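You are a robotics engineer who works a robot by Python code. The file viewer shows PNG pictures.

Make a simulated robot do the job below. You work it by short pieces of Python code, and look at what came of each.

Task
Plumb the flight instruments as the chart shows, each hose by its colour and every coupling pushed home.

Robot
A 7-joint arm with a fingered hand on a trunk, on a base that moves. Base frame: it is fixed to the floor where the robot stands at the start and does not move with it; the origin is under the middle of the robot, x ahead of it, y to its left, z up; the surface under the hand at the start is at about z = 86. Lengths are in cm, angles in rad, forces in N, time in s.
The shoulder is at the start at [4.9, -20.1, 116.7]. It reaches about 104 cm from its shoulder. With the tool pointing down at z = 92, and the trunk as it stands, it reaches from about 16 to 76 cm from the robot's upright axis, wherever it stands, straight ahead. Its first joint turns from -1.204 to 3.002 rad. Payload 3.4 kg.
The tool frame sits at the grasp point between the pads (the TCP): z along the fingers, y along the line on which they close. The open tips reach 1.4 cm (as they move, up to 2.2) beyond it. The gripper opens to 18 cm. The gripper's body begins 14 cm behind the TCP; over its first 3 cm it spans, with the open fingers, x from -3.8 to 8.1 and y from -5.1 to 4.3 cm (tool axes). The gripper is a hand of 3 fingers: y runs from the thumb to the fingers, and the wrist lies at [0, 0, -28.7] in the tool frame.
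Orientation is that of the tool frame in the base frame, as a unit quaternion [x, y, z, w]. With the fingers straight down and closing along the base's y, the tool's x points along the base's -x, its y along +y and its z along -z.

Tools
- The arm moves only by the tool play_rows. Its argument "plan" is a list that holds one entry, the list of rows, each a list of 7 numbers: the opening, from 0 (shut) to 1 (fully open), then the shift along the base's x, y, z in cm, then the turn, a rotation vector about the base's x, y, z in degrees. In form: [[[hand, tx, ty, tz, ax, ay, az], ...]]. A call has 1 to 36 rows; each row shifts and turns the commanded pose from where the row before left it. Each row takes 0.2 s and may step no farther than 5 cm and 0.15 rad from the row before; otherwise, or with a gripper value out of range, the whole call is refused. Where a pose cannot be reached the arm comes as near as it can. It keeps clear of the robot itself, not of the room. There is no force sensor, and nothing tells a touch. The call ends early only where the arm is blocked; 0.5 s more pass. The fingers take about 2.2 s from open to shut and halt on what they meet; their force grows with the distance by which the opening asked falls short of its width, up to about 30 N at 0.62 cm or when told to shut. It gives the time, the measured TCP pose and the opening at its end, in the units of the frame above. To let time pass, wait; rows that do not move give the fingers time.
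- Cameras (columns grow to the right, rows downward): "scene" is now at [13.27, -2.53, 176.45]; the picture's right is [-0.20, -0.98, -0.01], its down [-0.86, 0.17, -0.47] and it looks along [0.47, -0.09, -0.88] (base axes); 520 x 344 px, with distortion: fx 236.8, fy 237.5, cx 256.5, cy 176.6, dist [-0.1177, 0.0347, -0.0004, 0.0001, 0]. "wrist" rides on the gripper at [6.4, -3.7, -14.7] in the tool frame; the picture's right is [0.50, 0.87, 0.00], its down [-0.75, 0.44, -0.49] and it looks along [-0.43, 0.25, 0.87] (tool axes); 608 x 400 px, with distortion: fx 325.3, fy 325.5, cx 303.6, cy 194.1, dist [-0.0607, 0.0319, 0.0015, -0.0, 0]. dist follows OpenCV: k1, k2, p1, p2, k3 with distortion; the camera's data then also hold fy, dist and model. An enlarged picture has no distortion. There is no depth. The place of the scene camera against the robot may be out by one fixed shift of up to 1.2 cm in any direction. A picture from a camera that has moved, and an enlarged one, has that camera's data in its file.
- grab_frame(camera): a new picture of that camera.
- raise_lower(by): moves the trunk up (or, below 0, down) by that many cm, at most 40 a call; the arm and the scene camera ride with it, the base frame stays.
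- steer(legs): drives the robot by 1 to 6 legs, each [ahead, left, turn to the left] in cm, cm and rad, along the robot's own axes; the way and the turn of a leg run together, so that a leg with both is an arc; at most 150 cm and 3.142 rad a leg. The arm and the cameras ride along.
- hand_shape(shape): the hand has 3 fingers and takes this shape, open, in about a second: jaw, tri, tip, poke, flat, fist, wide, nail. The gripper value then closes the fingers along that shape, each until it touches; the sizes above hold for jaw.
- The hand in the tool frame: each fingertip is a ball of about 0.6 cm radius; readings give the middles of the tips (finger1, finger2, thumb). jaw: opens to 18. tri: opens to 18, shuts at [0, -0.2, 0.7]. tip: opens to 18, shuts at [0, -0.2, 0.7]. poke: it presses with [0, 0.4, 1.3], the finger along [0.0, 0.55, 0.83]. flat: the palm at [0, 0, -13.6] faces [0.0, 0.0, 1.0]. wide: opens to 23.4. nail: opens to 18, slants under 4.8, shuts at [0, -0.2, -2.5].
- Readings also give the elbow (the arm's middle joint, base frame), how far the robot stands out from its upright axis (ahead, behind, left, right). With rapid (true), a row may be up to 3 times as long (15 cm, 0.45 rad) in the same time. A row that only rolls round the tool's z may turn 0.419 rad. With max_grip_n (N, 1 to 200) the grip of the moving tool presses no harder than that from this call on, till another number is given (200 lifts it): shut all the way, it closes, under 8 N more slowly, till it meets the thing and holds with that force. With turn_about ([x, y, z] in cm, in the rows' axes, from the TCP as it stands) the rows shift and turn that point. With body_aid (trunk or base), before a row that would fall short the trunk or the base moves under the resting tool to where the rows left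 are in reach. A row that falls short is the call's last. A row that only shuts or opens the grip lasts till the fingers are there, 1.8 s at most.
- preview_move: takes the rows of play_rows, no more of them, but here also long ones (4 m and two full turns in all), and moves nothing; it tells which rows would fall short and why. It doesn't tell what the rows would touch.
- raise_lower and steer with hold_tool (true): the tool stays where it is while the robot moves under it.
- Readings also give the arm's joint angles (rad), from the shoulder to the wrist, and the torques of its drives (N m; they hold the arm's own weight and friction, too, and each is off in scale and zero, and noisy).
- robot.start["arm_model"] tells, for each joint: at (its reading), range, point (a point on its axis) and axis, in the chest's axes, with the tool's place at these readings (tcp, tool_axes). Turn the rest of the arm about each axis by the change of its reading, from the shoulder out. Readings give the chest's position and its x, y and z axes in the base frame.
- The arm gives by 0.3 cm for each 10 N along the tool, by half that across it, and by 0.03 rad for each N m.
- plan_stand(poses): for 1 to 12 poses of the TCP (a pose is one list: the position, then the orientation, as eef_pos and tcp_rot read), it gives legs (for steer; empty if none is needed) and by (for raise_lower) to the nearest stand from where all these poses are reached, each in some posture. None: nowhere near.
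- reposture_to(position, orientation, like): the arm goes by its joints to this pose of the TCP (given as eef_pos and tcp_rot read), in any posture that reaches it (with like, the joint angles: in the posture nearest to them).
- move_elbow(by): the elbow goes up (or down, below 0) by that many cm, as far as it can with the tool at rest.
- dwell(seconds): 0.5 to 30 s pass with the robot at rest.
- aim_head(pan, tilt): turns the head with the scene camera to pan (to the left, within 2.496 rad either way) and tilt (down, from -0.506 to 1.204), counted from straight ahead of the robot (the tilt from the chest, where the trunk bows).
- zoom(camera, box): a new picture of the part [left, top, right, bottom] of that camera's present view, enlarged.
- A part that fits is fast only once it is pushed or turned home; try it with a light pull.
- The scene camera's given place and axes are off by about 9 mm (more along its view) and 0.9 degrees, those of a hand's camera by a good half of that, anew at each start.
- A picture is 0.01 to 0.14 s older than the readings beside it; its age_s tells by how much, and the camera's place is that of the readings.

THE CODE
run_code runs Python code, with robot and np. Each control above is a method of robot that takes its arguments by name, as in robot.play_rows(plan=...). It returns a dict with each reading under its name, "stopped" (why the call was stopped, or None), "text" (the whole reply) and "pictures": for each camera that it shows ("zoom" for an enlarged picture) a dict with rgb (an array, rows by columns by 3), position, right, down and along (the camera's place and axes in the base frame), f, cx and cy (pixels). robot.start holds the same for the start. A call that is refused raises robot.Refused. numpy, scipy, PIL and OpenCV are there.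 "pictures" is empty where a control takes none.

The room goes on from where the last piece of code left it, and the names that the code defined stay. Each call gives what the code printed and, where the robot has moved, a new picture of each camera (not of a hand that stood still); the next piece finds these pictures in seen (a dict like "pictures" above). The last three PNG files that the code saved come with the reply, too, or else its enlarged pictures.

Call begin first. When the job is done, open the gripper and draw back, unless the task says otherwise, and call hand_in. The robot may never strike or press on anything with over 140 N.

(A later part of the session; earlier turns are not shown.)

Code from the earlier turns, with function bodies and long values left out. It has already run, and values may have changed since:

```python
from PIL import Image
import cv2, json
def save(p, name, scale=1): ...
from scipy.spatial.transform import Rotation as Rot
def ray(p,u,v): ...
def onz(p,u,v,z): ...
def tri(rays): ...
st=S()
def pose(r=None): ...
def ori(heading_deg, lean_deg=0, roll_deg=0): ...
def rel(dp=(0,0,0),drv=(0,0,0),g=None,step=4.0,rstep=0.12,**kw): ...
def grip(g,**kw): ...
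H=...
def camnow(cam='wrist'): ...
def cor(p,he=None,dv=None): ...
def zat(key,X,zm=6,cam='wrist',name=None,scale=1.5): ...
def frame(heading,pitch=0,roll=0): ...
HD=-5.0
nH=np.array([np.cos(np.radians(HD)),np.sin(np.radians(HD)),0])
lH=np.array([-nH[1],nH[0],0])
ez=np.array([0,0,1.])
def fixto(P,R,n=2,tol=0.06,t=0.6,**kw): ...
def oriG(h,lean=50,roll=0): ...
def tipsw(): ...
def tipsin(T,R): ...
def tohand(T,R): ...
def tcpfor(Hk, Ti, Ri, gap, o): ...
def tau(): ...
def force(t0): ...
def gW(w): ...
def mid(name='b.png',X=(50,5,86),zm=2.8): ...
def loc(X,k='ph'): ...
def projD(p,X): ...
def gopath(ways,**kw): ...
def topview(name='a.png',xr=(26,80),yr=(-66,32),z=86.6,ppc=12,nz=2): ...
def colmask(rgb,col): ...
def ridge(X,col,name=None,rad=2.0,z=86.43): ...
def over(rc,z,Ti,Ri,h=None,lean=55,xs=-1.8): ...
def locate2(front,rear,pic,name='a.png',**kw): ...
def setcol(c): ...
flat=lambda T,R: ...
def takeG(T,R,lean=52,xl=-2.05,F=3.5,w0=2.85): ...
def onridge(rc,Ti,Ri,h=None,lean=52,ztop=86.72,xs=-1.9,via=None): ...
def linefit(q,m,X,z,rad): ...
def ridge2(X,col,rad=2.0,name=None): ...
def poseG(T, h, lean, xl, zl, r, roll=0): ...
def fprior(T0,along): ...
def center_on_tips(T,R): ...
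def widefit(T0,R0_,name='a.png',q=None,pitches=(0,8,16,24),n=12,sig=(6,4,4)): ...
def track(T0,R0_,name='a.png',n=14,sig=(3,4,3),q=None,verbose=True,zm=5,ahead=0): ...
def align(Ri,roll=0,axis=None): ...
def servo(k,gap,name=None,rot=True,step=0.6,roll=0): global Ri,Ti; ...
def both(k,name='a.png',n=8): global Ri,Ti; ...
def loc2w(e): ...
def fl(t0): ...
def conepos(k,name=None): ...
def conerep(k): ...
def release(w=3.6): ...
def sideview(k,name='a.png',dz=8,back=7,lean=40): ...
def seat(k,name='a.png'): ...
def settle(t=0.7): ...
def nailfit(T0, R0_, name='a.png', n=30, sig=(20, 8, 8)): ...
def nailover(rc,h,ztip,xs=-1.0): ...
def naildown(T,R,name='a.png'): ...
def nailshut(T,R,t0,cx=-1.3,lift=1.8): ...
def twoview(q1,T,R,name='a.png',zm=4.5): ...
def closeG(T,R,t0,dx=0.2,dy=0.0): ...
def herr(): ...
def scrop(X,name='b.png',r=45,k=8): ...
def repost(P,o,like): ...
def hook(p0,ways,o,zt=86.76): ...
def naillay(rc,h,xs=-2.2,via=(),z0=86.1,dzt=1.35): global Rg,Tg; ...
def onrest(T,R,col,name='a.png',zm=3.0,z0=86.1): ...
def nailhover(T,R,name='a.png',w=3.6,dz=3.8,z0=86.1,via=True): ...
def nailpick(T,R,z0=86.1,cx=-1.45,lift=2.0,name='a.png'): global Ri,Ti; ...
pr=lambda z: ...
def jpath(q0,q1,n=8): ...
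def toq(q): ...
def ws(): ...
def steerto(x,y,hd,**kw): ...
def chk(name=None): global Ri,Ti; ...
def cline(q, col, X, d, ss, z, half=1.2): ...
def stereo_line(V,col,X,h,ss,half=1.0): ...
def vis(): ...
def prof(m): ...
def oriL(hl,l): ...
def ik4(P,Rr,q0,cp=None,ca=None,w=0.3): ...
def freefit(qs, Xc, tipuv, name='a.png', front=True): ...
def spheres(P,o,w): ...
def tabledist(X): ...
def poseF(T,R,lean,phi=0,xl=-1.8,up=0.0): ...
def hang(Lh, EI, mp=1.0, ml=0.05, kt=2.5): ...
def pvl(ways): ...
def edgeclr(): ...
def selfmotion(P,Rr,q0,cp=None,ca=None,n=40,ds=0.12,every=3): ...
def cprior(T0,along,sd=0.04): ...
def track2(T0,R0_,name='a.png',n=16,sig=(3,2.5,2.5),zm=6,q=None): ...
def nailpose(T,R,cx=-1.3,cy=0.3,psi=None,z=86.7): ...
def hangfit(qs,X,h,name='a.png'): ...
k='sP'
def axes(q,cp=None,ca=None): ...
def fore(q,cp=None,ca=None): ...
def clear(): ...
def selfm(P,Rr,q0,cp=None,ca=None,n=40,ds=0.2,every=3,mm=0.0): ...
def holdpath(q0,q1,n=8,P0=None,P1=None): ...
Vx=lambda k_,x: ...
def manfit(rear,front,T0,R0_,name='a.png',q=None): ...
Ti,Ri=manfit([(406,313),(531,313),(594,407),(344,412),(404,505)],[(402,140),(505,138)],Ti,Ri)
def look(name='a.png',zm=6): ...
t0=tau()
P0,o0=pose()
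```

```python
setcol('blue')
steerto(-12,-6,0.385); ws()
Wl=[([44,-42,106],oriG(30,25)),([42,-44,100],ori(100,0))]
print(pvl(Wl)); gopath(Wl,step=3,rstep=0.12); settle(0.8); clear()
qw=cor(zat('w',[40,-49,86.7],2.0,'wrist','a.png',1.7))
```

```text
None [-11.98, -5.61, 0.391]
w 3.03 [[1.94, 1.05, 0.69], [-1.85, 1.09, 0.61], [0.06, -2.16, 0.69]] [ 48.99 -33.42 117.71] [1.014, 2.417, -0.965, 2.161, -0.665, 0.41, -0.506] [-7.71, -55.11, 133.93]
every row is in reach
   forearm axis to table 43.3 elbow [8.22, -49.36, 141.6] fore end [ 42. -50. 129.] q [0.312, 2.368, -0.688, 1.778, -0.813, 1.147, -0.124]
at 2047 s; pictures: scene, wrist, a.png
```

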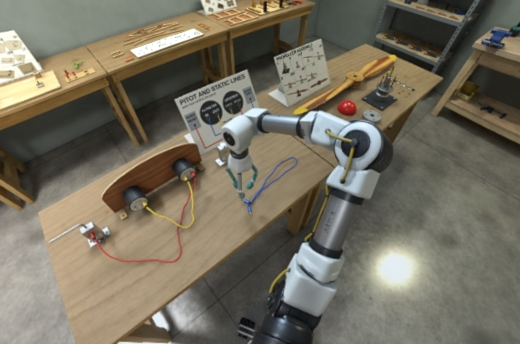

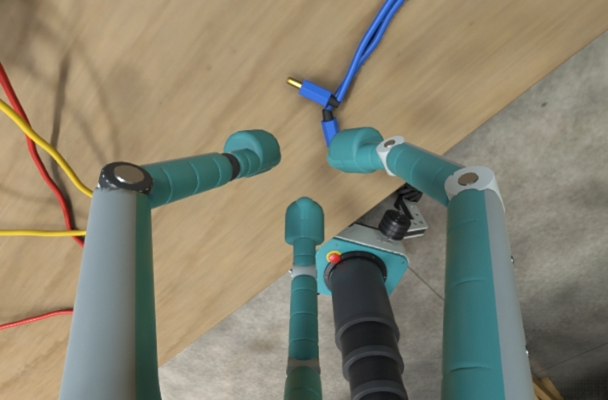

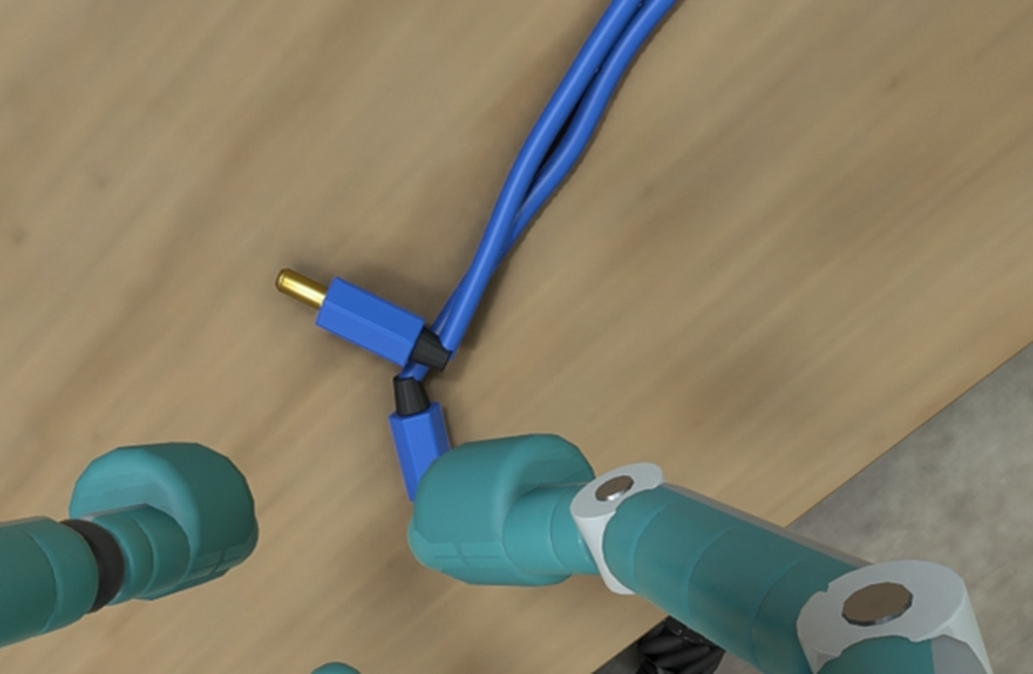

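```python
grip(0.0,max_grip_n=10)
Wl=[([44,-56,100],ori(20,0))]; gopath(Wl,step=3,rstep=0.12); settle(0.8); clear()
qw=cor(camnow('wrist'))
def wtop(q,name,xr,yr,z=86.45,ppc=16):
    xs=np.arange(xr[1],xr[0],-1/ppc); ys=np.arange(yr[1],yr[0],-1/ppc); Y,X=np.meshgrid(ys,xs); G=np.c_[X.ravel(),Y.ravel(),np.full(X.size,z)]
    uv=projD(q,G).astype(np.float32).reshape(*X.shape,2); out=cv2.remap(q['rgb'],uv[...,0],uv[...,1],cv2.INTER_CUBIC); ov=out.copy()
    for x in range(int(np.ceil(xr[0]/5))*5,xr[1],5):
        v=int((xr[1]-x)*ppc); cv2.line(ov,(0,v),(out.shape[1],v),(255,255,255),1); cv2.putText(out,str(x),(2,v-2),0,0.45,(0,255,255),1)
    for y in range(int(np.ceil(yr[0]/5))*5,yr[1],5):
        u=int((yr[1]-y)*ppc); cv2.line(ov,(u,0),(u,out.shape[0]),(255,255,255),1); cv2.putText(out,str(y),(u+2,12),0,0.45,(0,255,255),1)
    Image.fromarray(cv2.addWeighted(out,0.8,ov,0.2,0)).save(name); st.tv=(xr,yr,ppc)
wtop(qw,'a.png',(24,60),(-88,-36))
topview('c.png',xr=(22,72),yr=(-95,-30),ppc=13)
```

```text
forearm axis to table 43.0 elbow [10.46, -48.91, 142.15] fore end [ 41. -62. 129.] q [0.208, 2.372, -0.899, 1.504, -0.607, 1.124, 0.883]
at 2053 s; pictures: scene, wrist, a.png, c.png
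```

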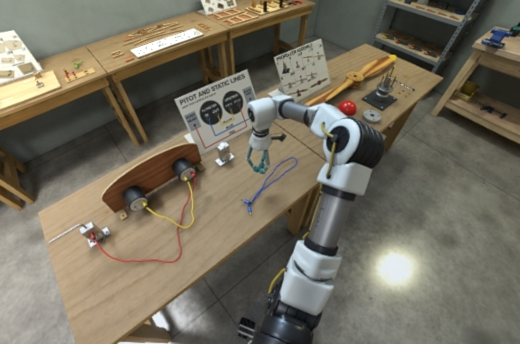

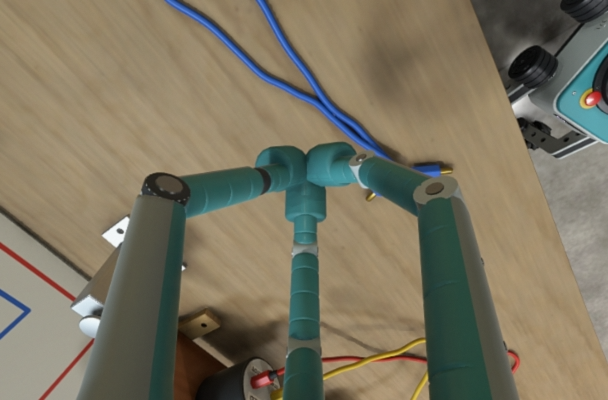

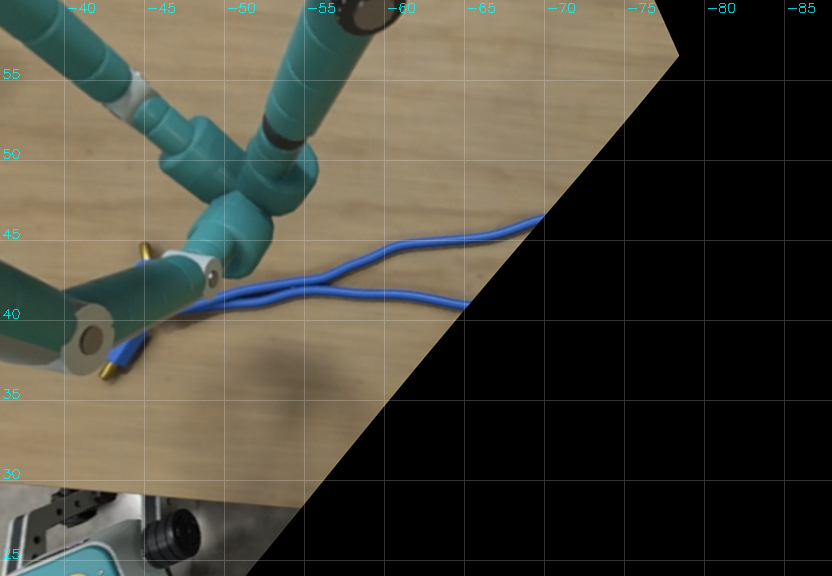

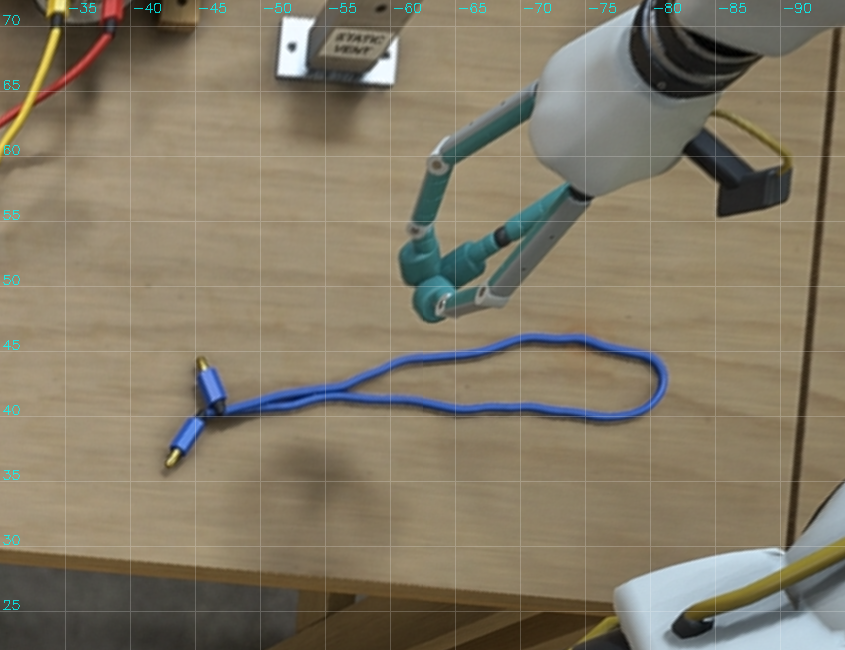

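```python
o=ori(20)
gopath([([43.5,-69.5,95],o)],step=2.5)
hook((43.5,-69.5),[(44.2,-62),(46.5,-56),(48,-54)],o)
gopath([([47,-47,99],o)],step=2.5); settle(0.6); clear(); qw=cor(camnow('wrist'))
topview('c.png',xr=(22,72),yr=(-95,-30),ppc=13)
```

```text
[86.75 86.72 86.73] [0.09 0.02 0.12]
[86.73 86.74 86.69]
   forearm axis to table 42.2 elbow [13.28, -47.4, 141.9] fore end [ 46. -53. 128.] q [0.113, 2.367, -0.679, 1.599, -0.672, 1.096, 1.115]
at 2071 s; pictures: scene, wrist, c.png
```

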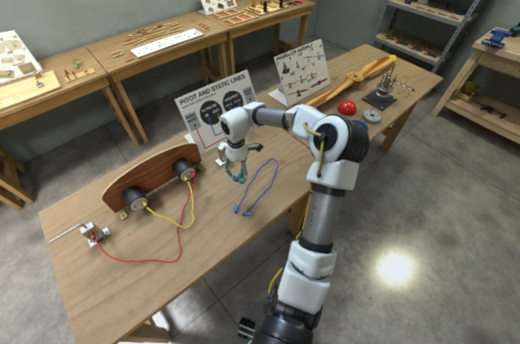

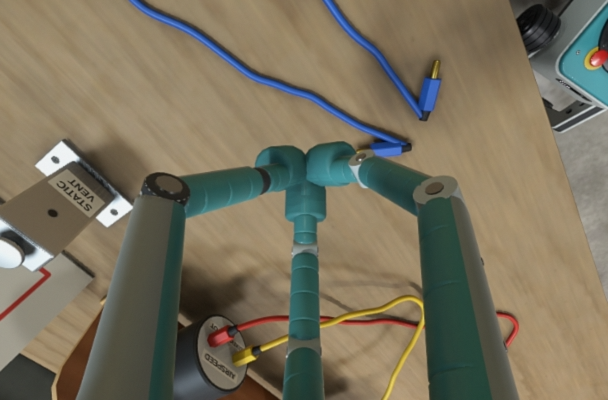

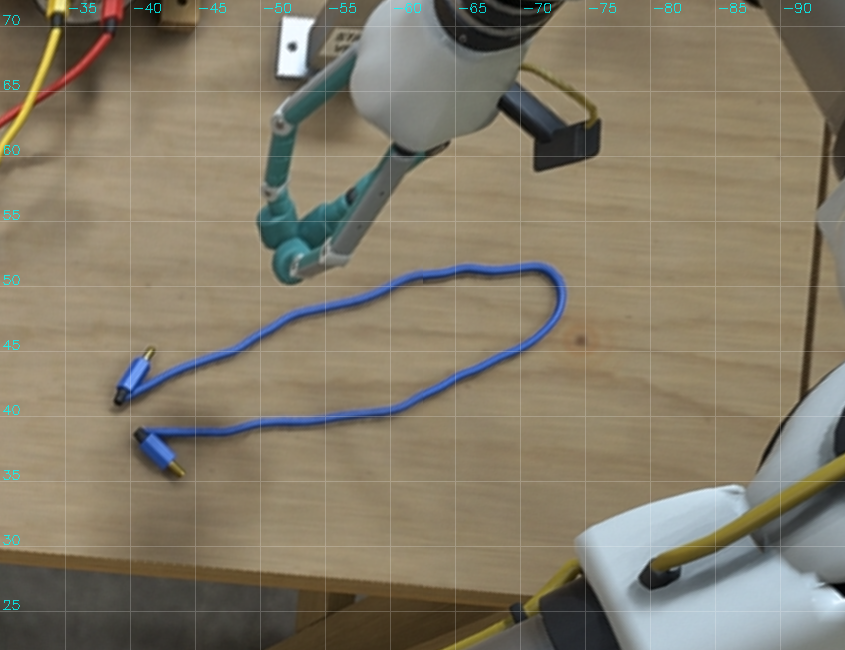

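```python
o=ori(20)
gopath([([42.6,-49.5,95],o)],step=2.5)
hook((42.6,-49.5),[(39,-51),(34.5,-53.5)],o)
gopath([([44,-44,99],o)],step=2.5); settle(0.6); clear()
topview('c.png',xr=(16,66),yr=(-95,-30),ppc=13)
```

```text
[86.71 86.67 86.73] [-0.04  0.27 -0.57]
[86.65 86.54 86.65]
   forearm axis to table 42.3 elbow [10.68, -48.73, 141.85] fore end [ 44. -50. 128.] q [0.225, 2.358, -0.66, 1.73, -0.782, 1.108, 1.257]
at 2090 s; pictures: scene, wrist, c.png
```

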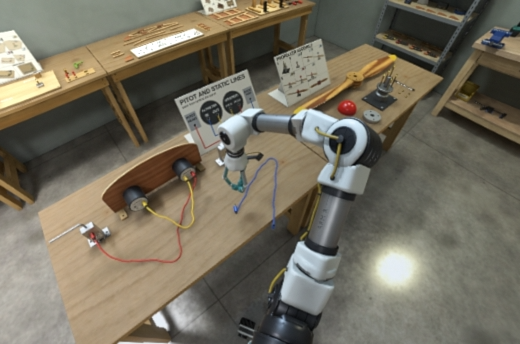

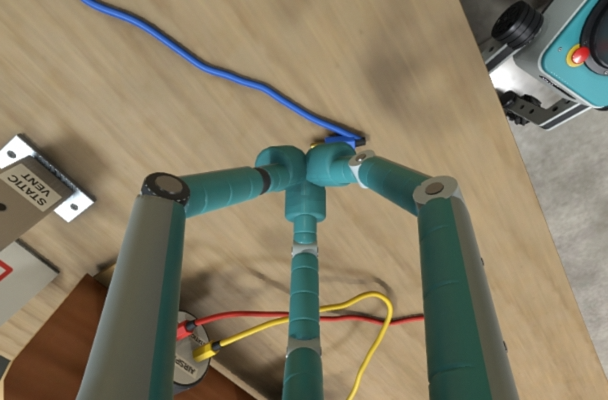

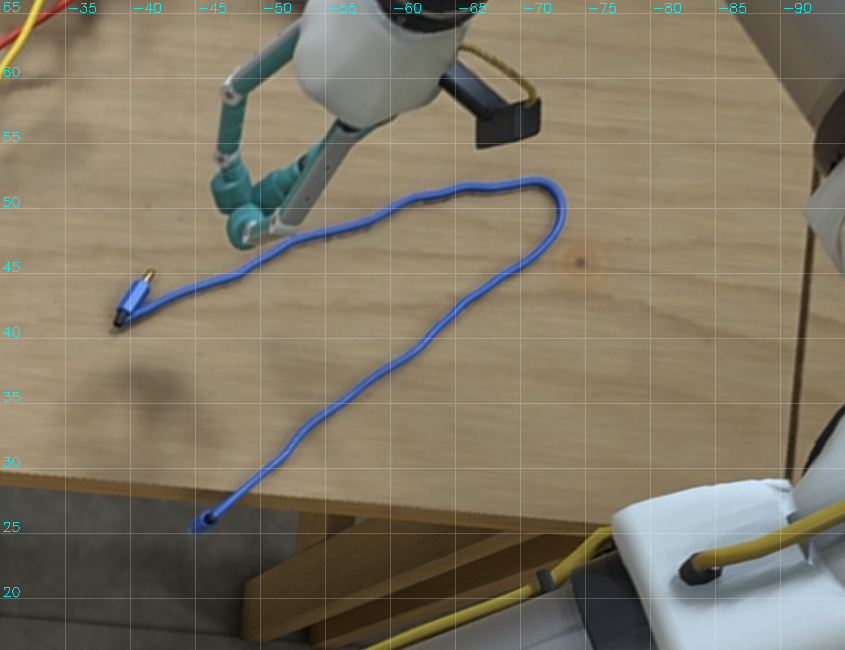

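```python
gopath([([37,-50,94],o)],step=2.5); settle(0.7)
c,hh=ridge([33.8,-54],'blue'); d=frame(hh)[:,0]; n=np.cross(ez,d); n*=-np.sign(n[0]); print(n)
p0=c-n*2.8; p1=c+n*(1.9-1.3)
hook(p0[:2],[p1[:2]],o)
gopath([([34,-44,97],o)],step=2.5); settle(1.0); clear()
topview('c.png',xr=(16,66),yr=(-95,-30),ppc=13)
```

```text
ridge [ 33.85 -53.96  86.43] heading 129.4 width 0.64
[-0.77 -0.63  0.  ]
[86.69 86.56 86.67] [ 0.11 -0.07  3.42]
[86.9  86.77 86.88]
   forearm axis to table 39.9 elbow [2.1, -52.47, 139.78] fore end [ 35. -50. 126.] q [0.59, 2.365, -0.887, 2.0, -0.993, 1.122, 1.382]
at 2106 s; pictures: scene, wrist, c.png
```

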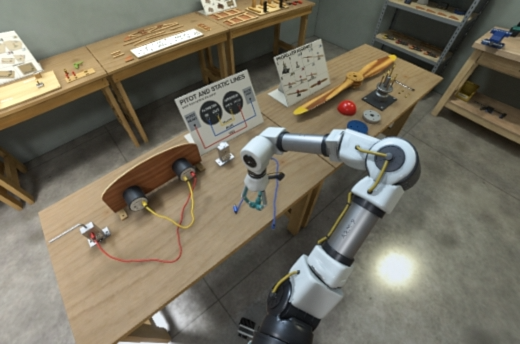

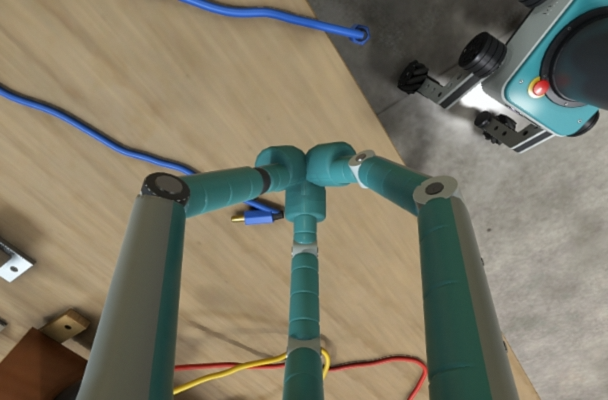

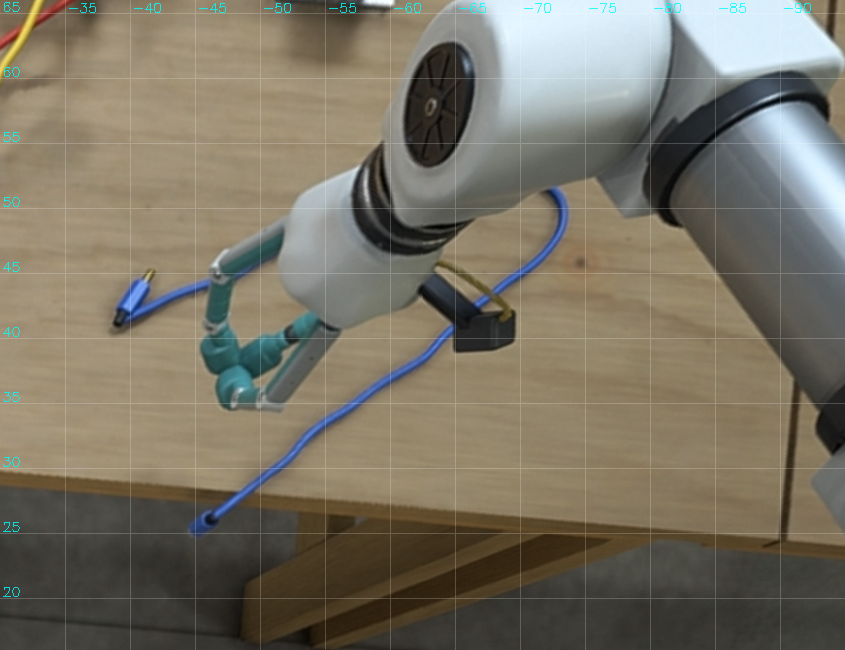

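```python
q1=cor(zat('g',[26,-46.5,84],6)); save(q1,'a.png',1.5)
grip(gW(2.6),max_grip_n=20)
og=oriG(152,-12)
Wl=[([30,-45,97],ori(40,0)),([24,-45.5,91],og)]
print(pvl(Wl+[([25,-46,83],og),([25,-46,92],og),([40,-50,100],oriG(80,10)),([52,-54,101],oriG(10,35)),([56,-54.5,98],oriG(-5,70)),([60,-54.8,93.2],oriG(-5,86)),([64.5,-55.2,93.2],oriG(-5,86))]))
gopath(Wl,step=2.5,rstep=0.12); settle(1.0); clear()
q2=cor(zat('g',[26,-46.5,84],5)); save(q2,'b.png',1.5)
```

```text
would fall short: row 2, 3, 4, 5, 6, 7, 8 (row 2: joint 2, 7 at its end (1 is at the shoulder); short by 2.4 cm and 0.733 rad; another posture of the arm reaches the last pose; with body_aid the robot looks for a place from which the rows are in reach)
would fall short: row 21, 22, 23, 24, 25, 26 (row 21: joint 2, 7 at its end (1 is at the shoulder); short by 0.4 cm and 0.105 rad; another posture of the arm reaches the last pose; with body_aid the robot looks for a place from which the rows are in reach)
   forearm axis to table 39.9 elbow [2.1, -52.47, 139.78] fore end [ 35. -50. 126.] q [0.59, 2.365, -0.887, 2.0, -0.993, 1.122, 1.382]
at 2108 s; pictures: scene, wrist, a.png, b.png
```

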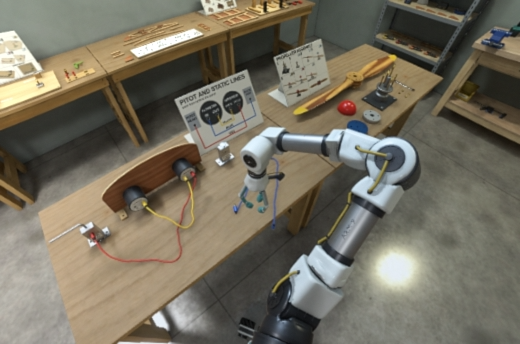

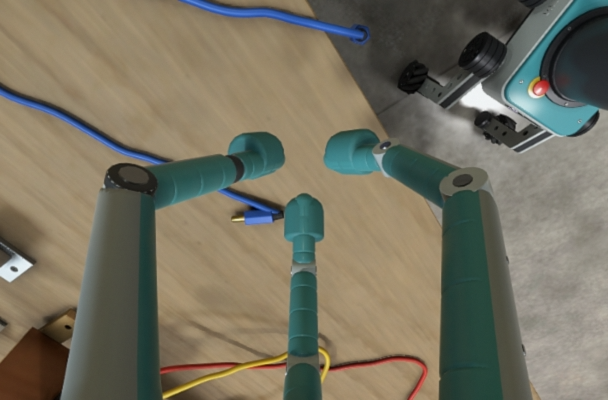

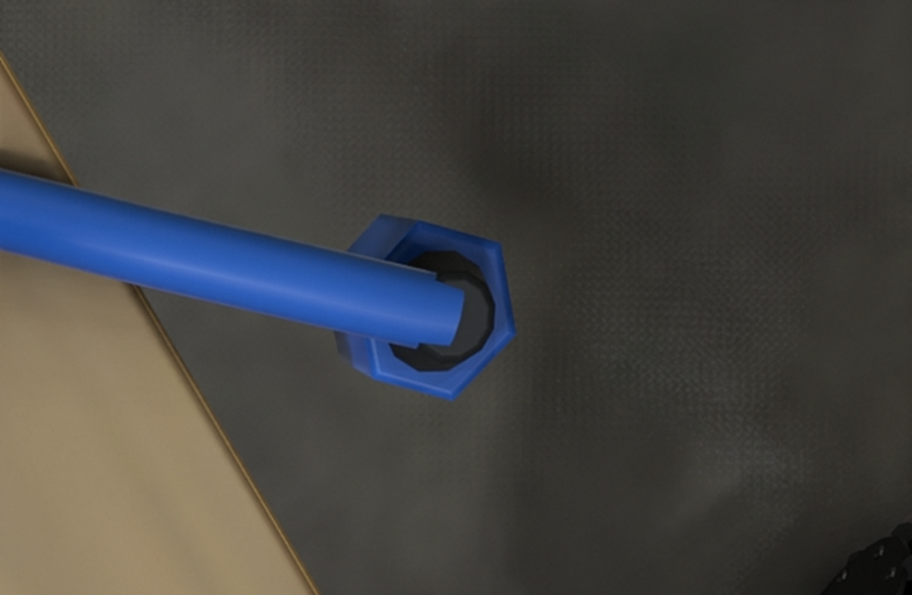

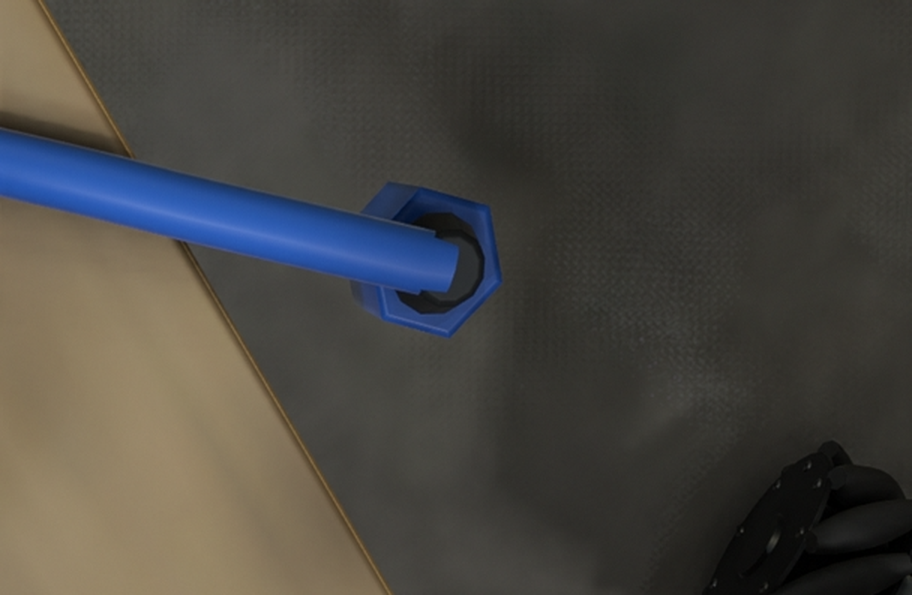

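```python
grip(0.0,max_grip_n=10); o=ori(20)
gopath([([50,-66,95],o)],step=2.5); settle(0.7); clear()
q=cor(zat('r',[50.5,-71,86.4],2.5)); m=colmask(q['rgb'],'blue'); v,u=np.nonzero(m); Wp=np.array([onz(q,a,b,86.43) for a,b in zip(u[::7],v[::7])])
d=frame(131)[:,0]; tip=Wp[np.argmin(Wp@d)]; print(tip); save(q,'a.png')
p0=tip-d*2.6; p1=tip+d*(3.2-1.0)
hook(p0[:2],[p1[:2]],o)
gopath([([34,-44,97],o)],step=2.5); settle(1.0); clear()
topview('c.png',xr=(16,66),yr=(-95,-30),ppc=13)
q1=cor(zat('g',[24,-44.5,83],5)); save(q1,'b.png',1.5)
```

```text
forearm axis to table 38.5 elbow [15.45, -55.4, 128.37] fore end [ 47. -71. 125.] q [0.215, 1.946, -0.616, 0.969, -0.988, 1.407, 0.826]
[ 51.64 -72.7   86.43]
[86.73 86.83 86.8 ] [-0.02 -0.01 -0.15]
[86.97 87.02 86.99]
   forearm axis to table 40.0 elbow [1.13, -52.3, 138.94] fore end [ 35. -50. 126.] q [0.63, 2.372, -0.883, 2.002, -1.0, 1.157, 1.382]
at 2133 s; pictures: scene, wrist, a.png, c.png, b.png
```

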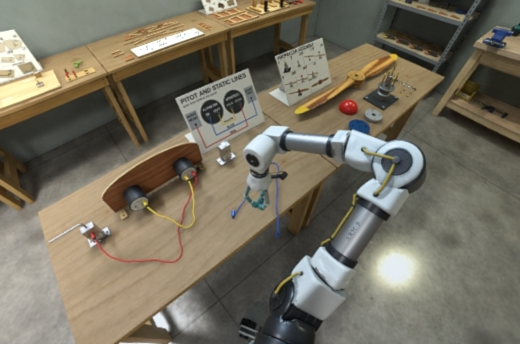

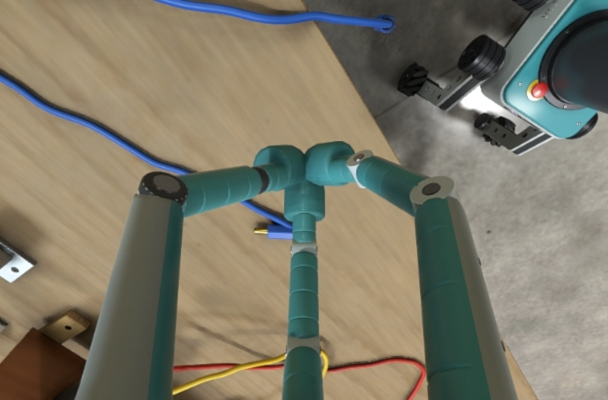

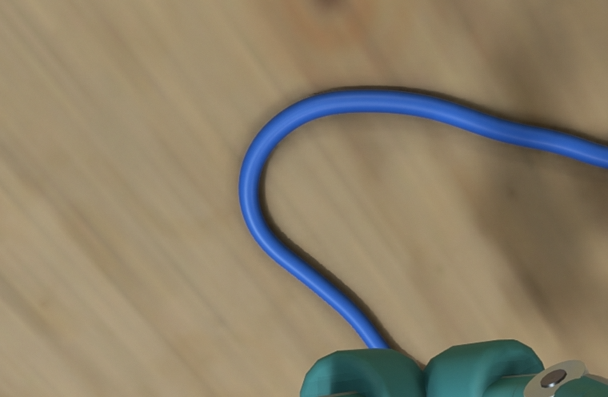

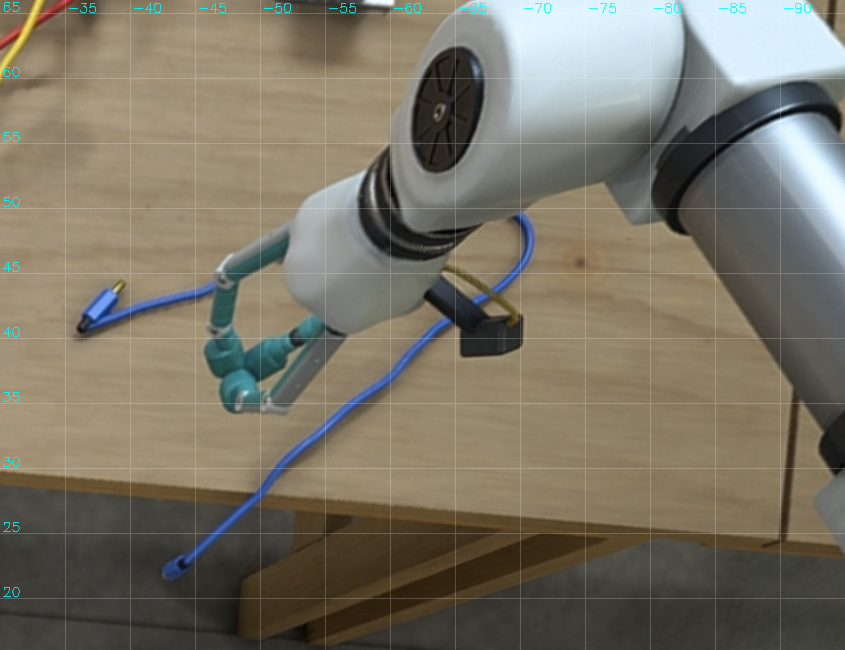

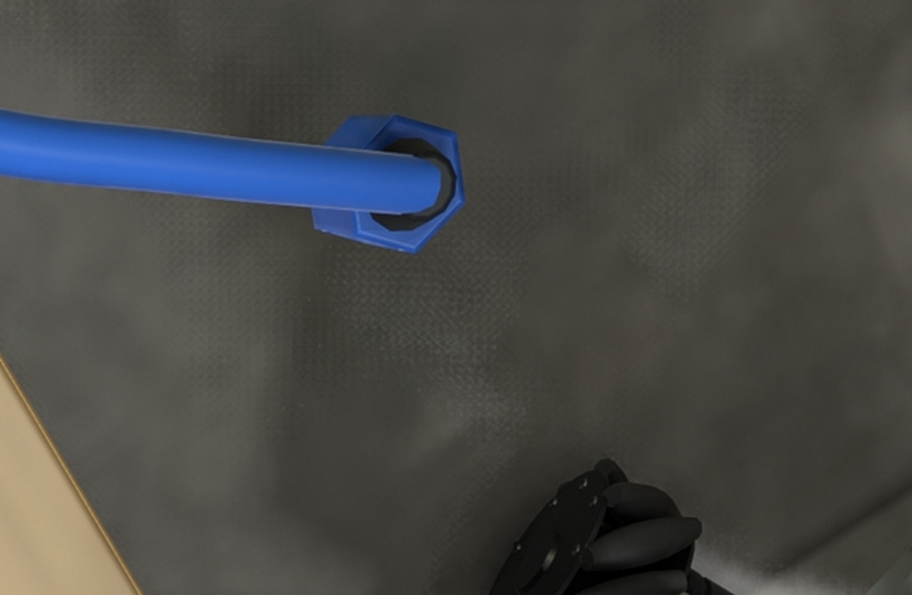

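```python
grip(gW(3.0),max_grip_n=20)
og=oriG(140,-7)
Wl=[([31,-45,97],ori(90,0)),([27,-45,95],ori(160,0)),([23.3,-45.5,90],og)]
print(pvl(Wl+[([23.5,-45.5,82],og),([24,-46,94],og),([40,-50,101],oriG(80,5)),([54,-54,102],oriG(10,20)),([56,-54.5,98],oriG(-5,70)),([60,-54.8,93.2],oriG(-5,86)),([64.5,-55.2,93.2],oriG(-5,86))]))
for w_ in Wl:
    if not gopath([w_],step=2.5,rstep=0.14): break
settle(1.0); clear()
q2=cor(zat('g',[23.5,-45.5,83],4)); save(q2,'b.png',1.5)
```

```text
every row is in reach
   forearm axis to table 34.1 elbow [-11.55, -57.19, 126.04] fore end [ 22. -49. 120.] q [1.292, 2.412, -1.33, 2.34, -1.497, 1.297, -2.079]
at 2142 s; pictures: scene, wrist, b.png
```

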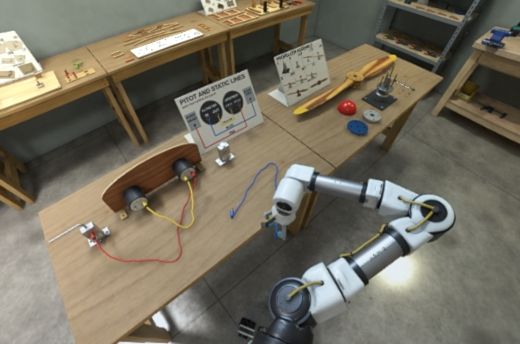

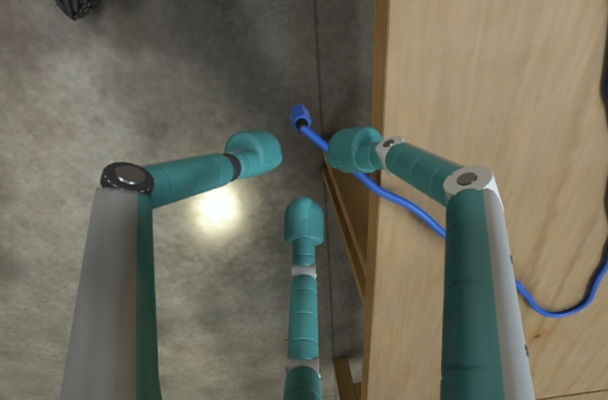

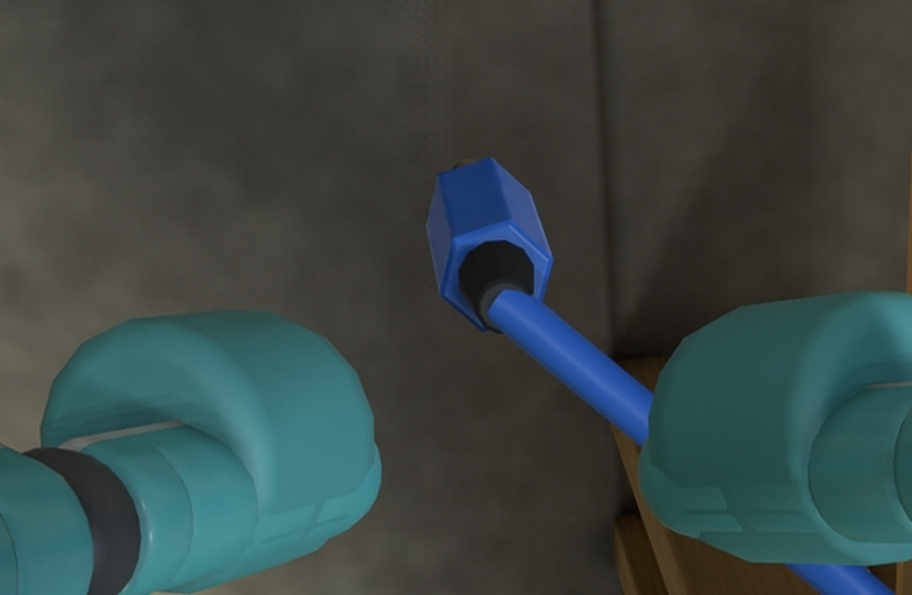

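```python
X,e=tri([ray(q1,424/1.5,183/1.5),ray(q2,505/1.5,308/1.5)]); print(X,e)
T,R=hangfit([q2],X,150)
qf=cor(camnow('wrist')); print('edge',onz(qf,387,20,86.1),onz(qf,375,380,86.1))
for h in (140,148,156):
    Fp=frame(h,-90); o=Rot.from_matrix(Fp)*oriG(0,83); P=T+ez*1.8-o.apply([0,0,0.72]); S=spheres(P,o,3.0); print(h,P,(tabledist(S)-S[:,3]).min())
h=152; Fp=frame(h,-90); o=Rot.from_matrix(Fp)*oriG(0,83); P=T+ez*1.8-o.apply([0,0,0.72])
fixto(P+ez*4.2,o,2,step=1.5); q4=cor(zat('g',T+ez*2,5))
T,R=hangfit([q4],T+ez*3.6,h,'b.png'); print(tipsin(T,Fp)); clear()
```

```text
[ 23.98 -45.46  83.61] [0.05246485866839117, 0.05246485866838582]
plug [ 24.01 -45.44  80.02] [-0.   -0.01 -1.  ] sc 3.83 83 inl 0.77
edge [ 29.53 -39.11  86.1 ] [ 27.08 -77.51  86.1 ]
140 [ 23.94 -45.38  82.54] 0.006608376457658105
148 [ 23.94 -45.39  82.54] 0.3600745545046784
156 [ 23.93 -45.4   82.54] 0.7816726500043678
plug [ 23.91 -45.37  79.92] [-0.   -0.01 -1.  ] sc 4.01 87 inl 0.77
[[-6.26, -1.64, -1.27], [-6.22, 2.03, -1.32], [-5.9, 0.05, 1.9]]
   forearm axis to table 30.5 elbow [-10.43, -57.77, 125.34] fore end [ 23. -49. 116.] q [1.314, 2.381, -1.442, 2.327, -1.573, 1.22, -2.276]
at 2147 s; pictures: scene, wrist, a.png, b.png
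```

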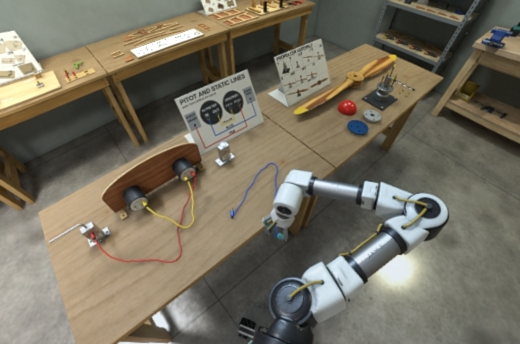

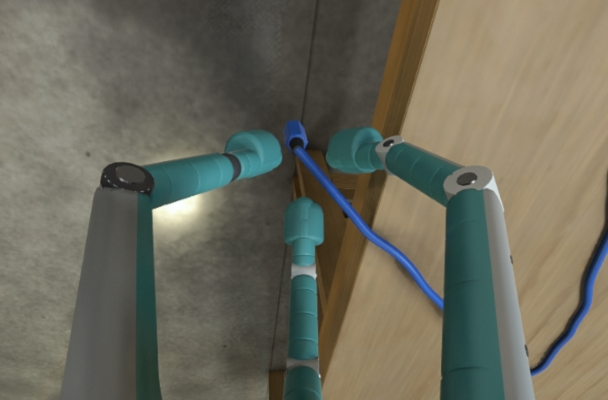

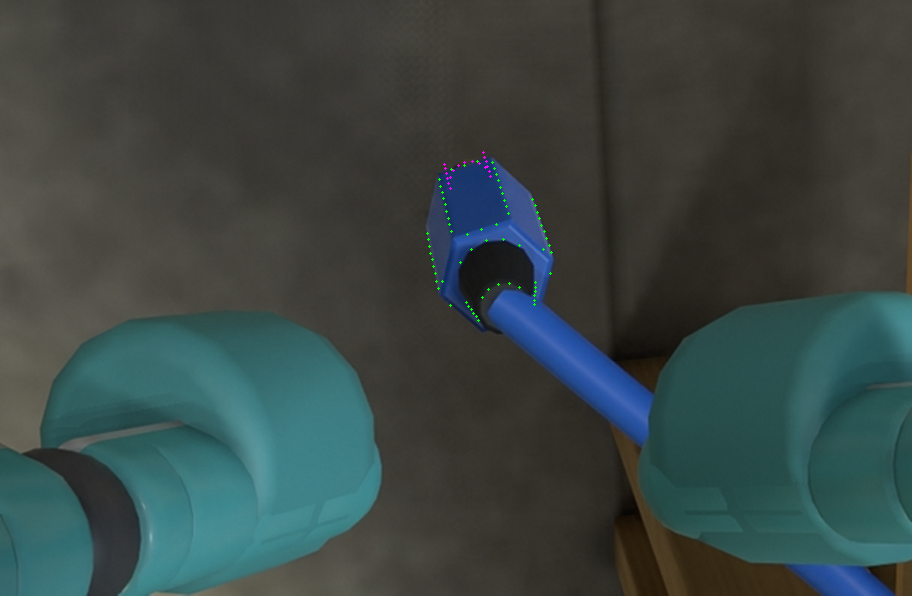

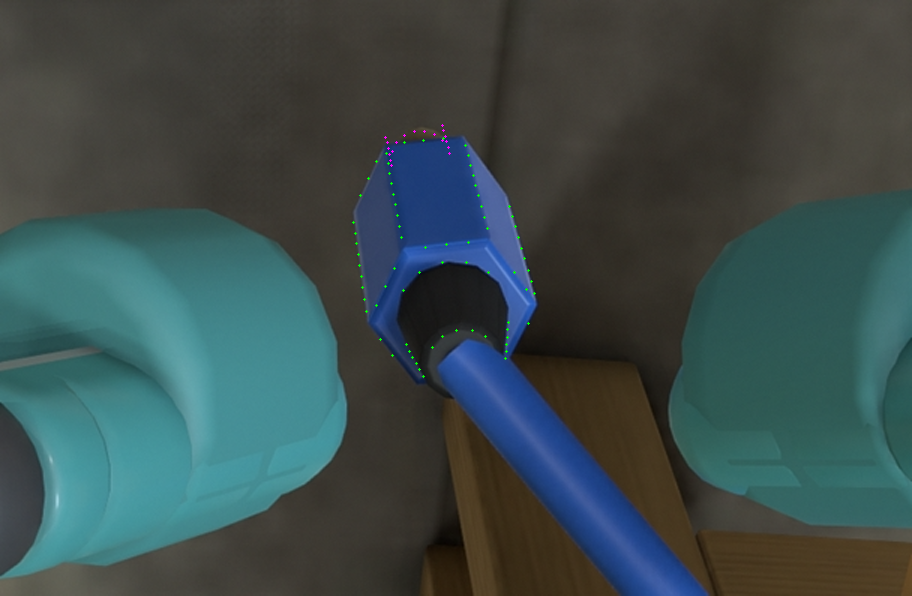

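```python
def hanggrab(T,h,xl=1.8):
    global Ti,Ri,t0
    Fp=frame(h,-90); o=Rot.from_matrix(Fp)*oriG(0,83); P=T+ez*xl-o.apply([0,0,0.72])
    fixto(P+ez*2.5,o,1,step=0.8); t0=tau(); fixto(P,o,2,step=0.6); print('F',force(t0)); t0=tau()
    q5=cor(zat('g',T+ez*1.5,5)); T,R=hangfit([q5],T+ez*3.6,h,'b.png'); print(tipsin(T,Fp),edgeclr())
    c=Fp.T@(tipsw().mean(0)-T); print(c)
    rel(Fp@np.array([np.clip(-xl-c[0],-.3,.3),np.clip(-c[1],-.4,.4),np.clip(-c[2],-.4,.4)]),step=0.2); settle(0.5)
    rel(g=gW(2.0),max_grip_n=5); rel(); settle(0.5); grip(0.0); settle(0.8); print(st.last['grip_width'],tipsin(T,Fp),force(t0))
    Ti,Ri=tohand(T,R); Ti,Ri=widefit(Ti,Ri,'a.png',pitches=(-3,0,4))
hanggrab(T,155)
```

```text
F [0.13 0.03 0.18]
plug [ 23.85 -45.42  79.71] [-0.  0. -1.] sc 4.09 98 inl 0.74
[[-2.22, -1.87, -1.2], [-2.16, 1.8, -1.27], [-1.85, -0.15, 1.96]] 0.71
[-2.08 -0.07 -0.17]
0.69 [[-1.86, -1.14, -0.57], [-1.81, 0.92, -0.62], [-1.72, -0.11, 0.85]] [-0.04  0.12 -0.27]
t 2158.6 w 0.69 T [-0.17 -0.03  2.58] lean/side [86.   1.3] world hpr [ -46.3  -86.5 -140.7] sc 3.18 n 48 inl 0.75 tips [[-1.88, -1.01, 0.79], [-1.79, -0.03, -1.02], [-1.8, 0.74, 0.6]]
at 2159 s; pictures: scene, wrist, b.png, a.png
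```

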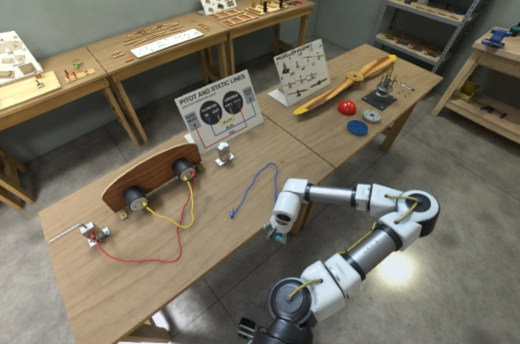

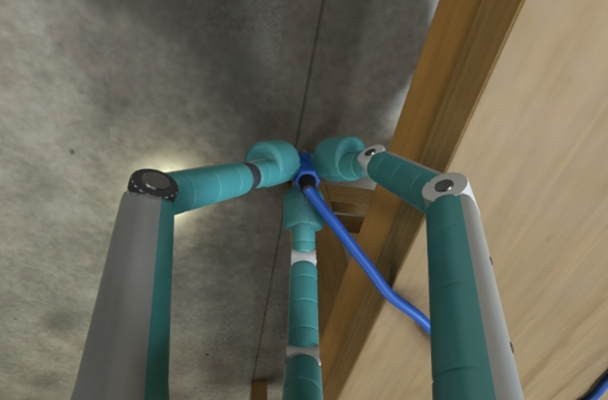

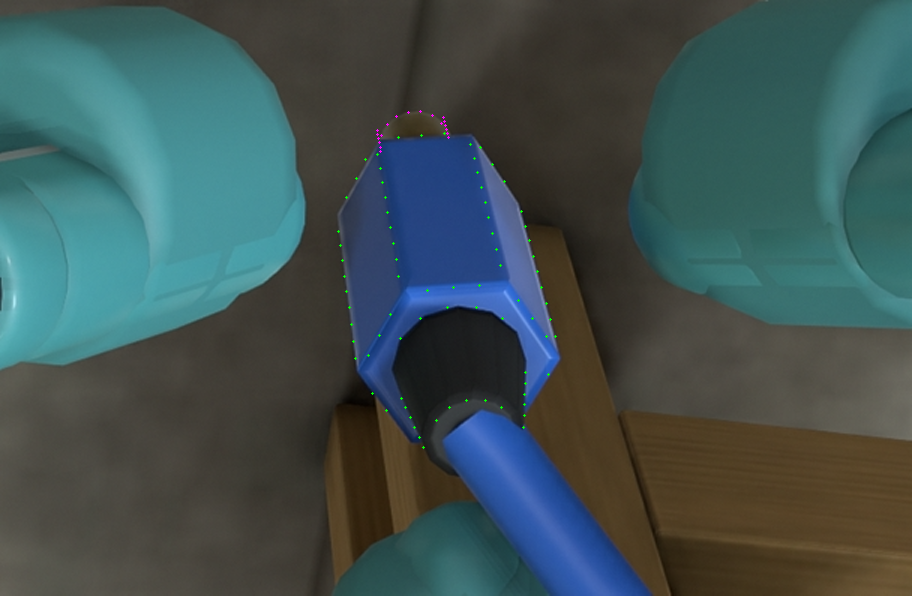

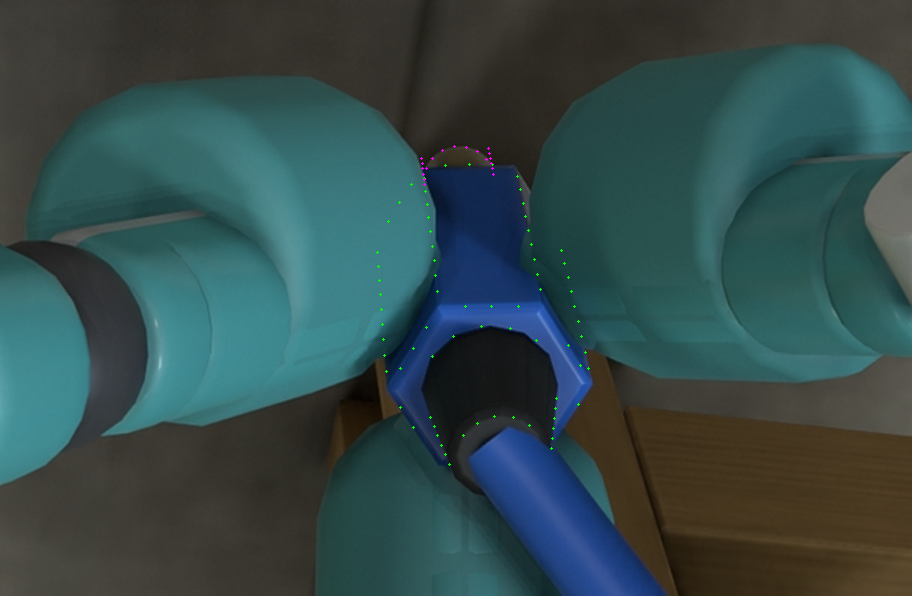

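```python
rel([-0.3,0,3],step=0.8); grip(0.0,max_grip_n=8); settle(0.6); ws()
Wl=[([24,-46,94],oriG(150,-5)),([38,-49,103],oriG(95,3)),([54,-52,104],oriG(35,10))]
for w_ in Wl:
    if not gopath([w_],step=1.7,rstep=0.08): break
settle(0.8); ws(); clear()
topview('c.png',xr=(16,76),yr=(-100,-25),ppc=12)
```

```text
w 0.79 [[1.02, 0.56, 0.69], [-0.89, 0.63, 0.74], [0.03, -0.85, 0.72]] [ 23.41 -45.27  85.28] [1.321, 2.381, -1.497, 2.334, -1.606, 1.182, -2.327] [-10.81, -57.95, 124.92]
w 0.76 [[0.93, 0.61, 0.79], [-0.89, 0.63, 0.74], [0.03, -0.85, 0.72]] [ 53.77 -51.93 104.07] [0.476, 1.834, -0.283, 1.223, -1.276, 1.6, -0.625] [14.34, -56.83, 125.39]
   forearm axis to table 41.5 elbow [14.34, -56.83, 125.39] fore end [ 49. -61. 132.] q [0.476, 1.834, -0.283, 1.223, -1.276, 1.6, -0.625]
at 2171 s; pictures: scene, wrist, c.png
```

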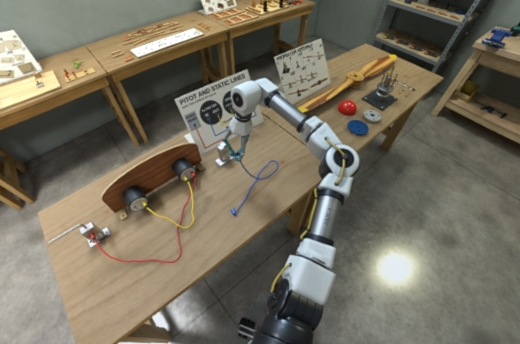

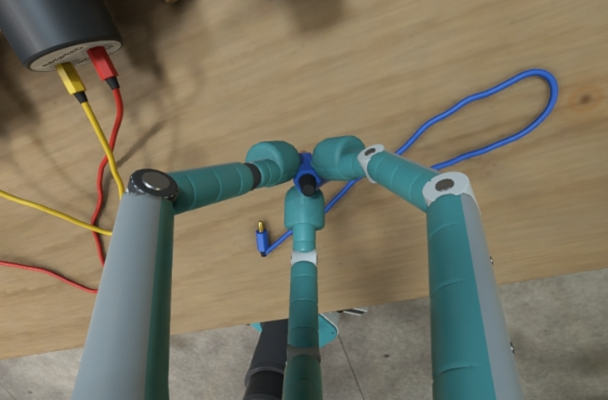

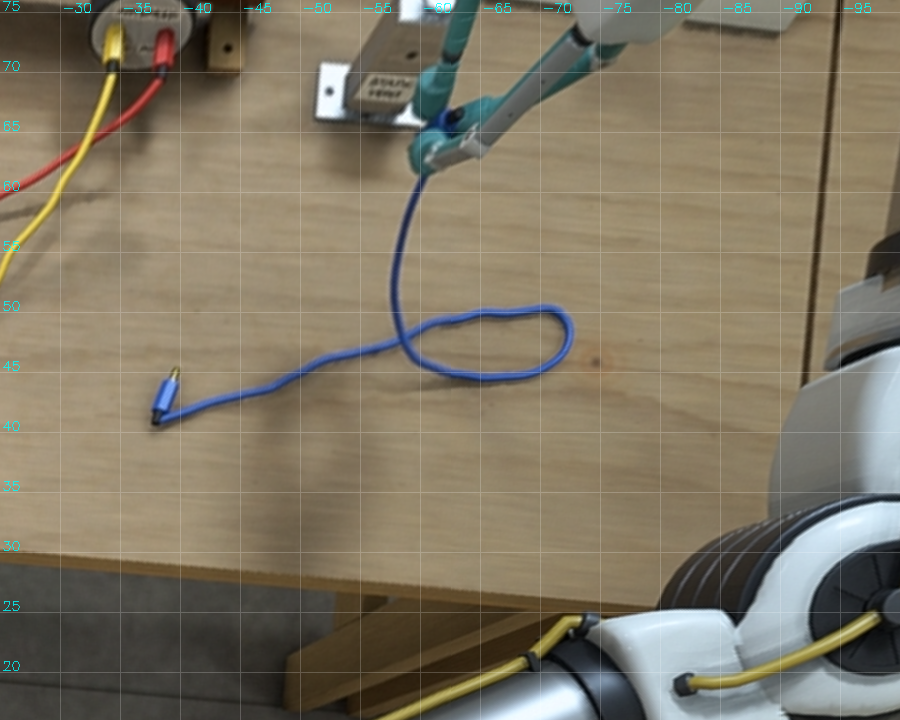

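```python
k='sv'
steerto(-11,3,0.39,hold_tool=True); clear()
r=robot.move_elbow(by=14); st.last=r; settle(0.8); clear()
Ti,Ri=widefit(Ti,Ri,None,pitches=(-2,0,3))
o=align(Ri,0); Pp=tcpfor(H[k],Ti,Ri,3,o)
Wl=[([56,-54,103],oriG(10,35)),([57,-54.5,100],oriG(0,64)),(Pp+[-1.0,0,4],o)]
print(pvl(Wl+[(Pp,o),(Pp+nH*4.5,o)]))
for w_ in Wl:
    if not gopath([w_],step=1.3,rstep=0.08): break
    settle(0.5)
    if clear()<9: break
selfm(Pp+nH*4.5,o,np.array(st.last['joint angles']),n=10,every=3)
topview('c.png',xr=(16,76),yr=(-100,-25),ppc=12)
```

```text
None [-10.82, 2.67, 0.395]
   forearm axis to table 41.5 elbow [14.83, -48.52, 125.52] fore end [ 48. -61. 132.] q [0.538, 1.836, -0.38, 1.009, -1.272, 1.632, -0.857]
   forearm axis to table 45.7 elbow [16.53, -40.32, 139.34] fore end [ 46. -60. 132.] q [0.035, 2.297, -0.878, 1.145, -0.291, 1.204, -1.216]
t 2179.3 w 0.76 T [-0.08  0.01  2.62] lean/side [86.8  2.1] world hpr [ 43.5 -76.8  66.5] sc 2.89 n 47 inl 0.77 tips [[-1.9, -0.92, 0.54], [-1.88, 0.02, -1.01], [-1.85, 0.79, 0.55]]
every row is in reach
   forearm axis to table 37.6 elbow [6.49, -44.82, 137.94] fore end [ 35. -61. 124.] q [0.476, 2.29, -1.162, 1.501, -0.187, 0.656, -0.993]
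   forearm axis to table 21.5 elbow [-4.07, -51.35, 122.67] fore end [ 28. -56. 108.] q [1.328, 2.213, -1.698, 1.813, -0.267, 0.031, -1.216]
   forearm axis to table 6.5 elbow [-5.56, -46.12, 96.29] fore end [ 29. -52.  93.] q [2.403, 2.421, -2.267, 1.745, -0.635, -0.04, -1.478]
[ 2.82  2.51 -2.36  1.77  0.6  -0.3  -2.99] m 0.01 elbow [  2. -40.  88.] clr 5.7
[ 2.72  2.44 -2.42  1.71  0.25 -0.17 -2.55] m 0.12 elbow [  1. -43.  90.] clr 4.5
[ 2.68  2.4  -2.45  1.63 -0.13 -0.08 -2.11] m 0.12 elbow [  0. -44.  92.] clr 3.1
[ 2.66  2.39 -2.43  1.56 -0.54 -0.01 -1.69] m 0.13 elbow [  0. -44.  92.] clr 2.2
[ 2.69  2.4  -2.38  1.49 -0.97  0.08 -1.29] m 0.16 elbow [  1. -44.  92.] clr 2.5
[ 2.83  2.48 -2.27  1.46 -1.4   0.26 -1.  ] m 0.08 elbow [  2. -41.  89.] clr 2.6
at 2187 s; pictures: scene, wrist, c.png
```

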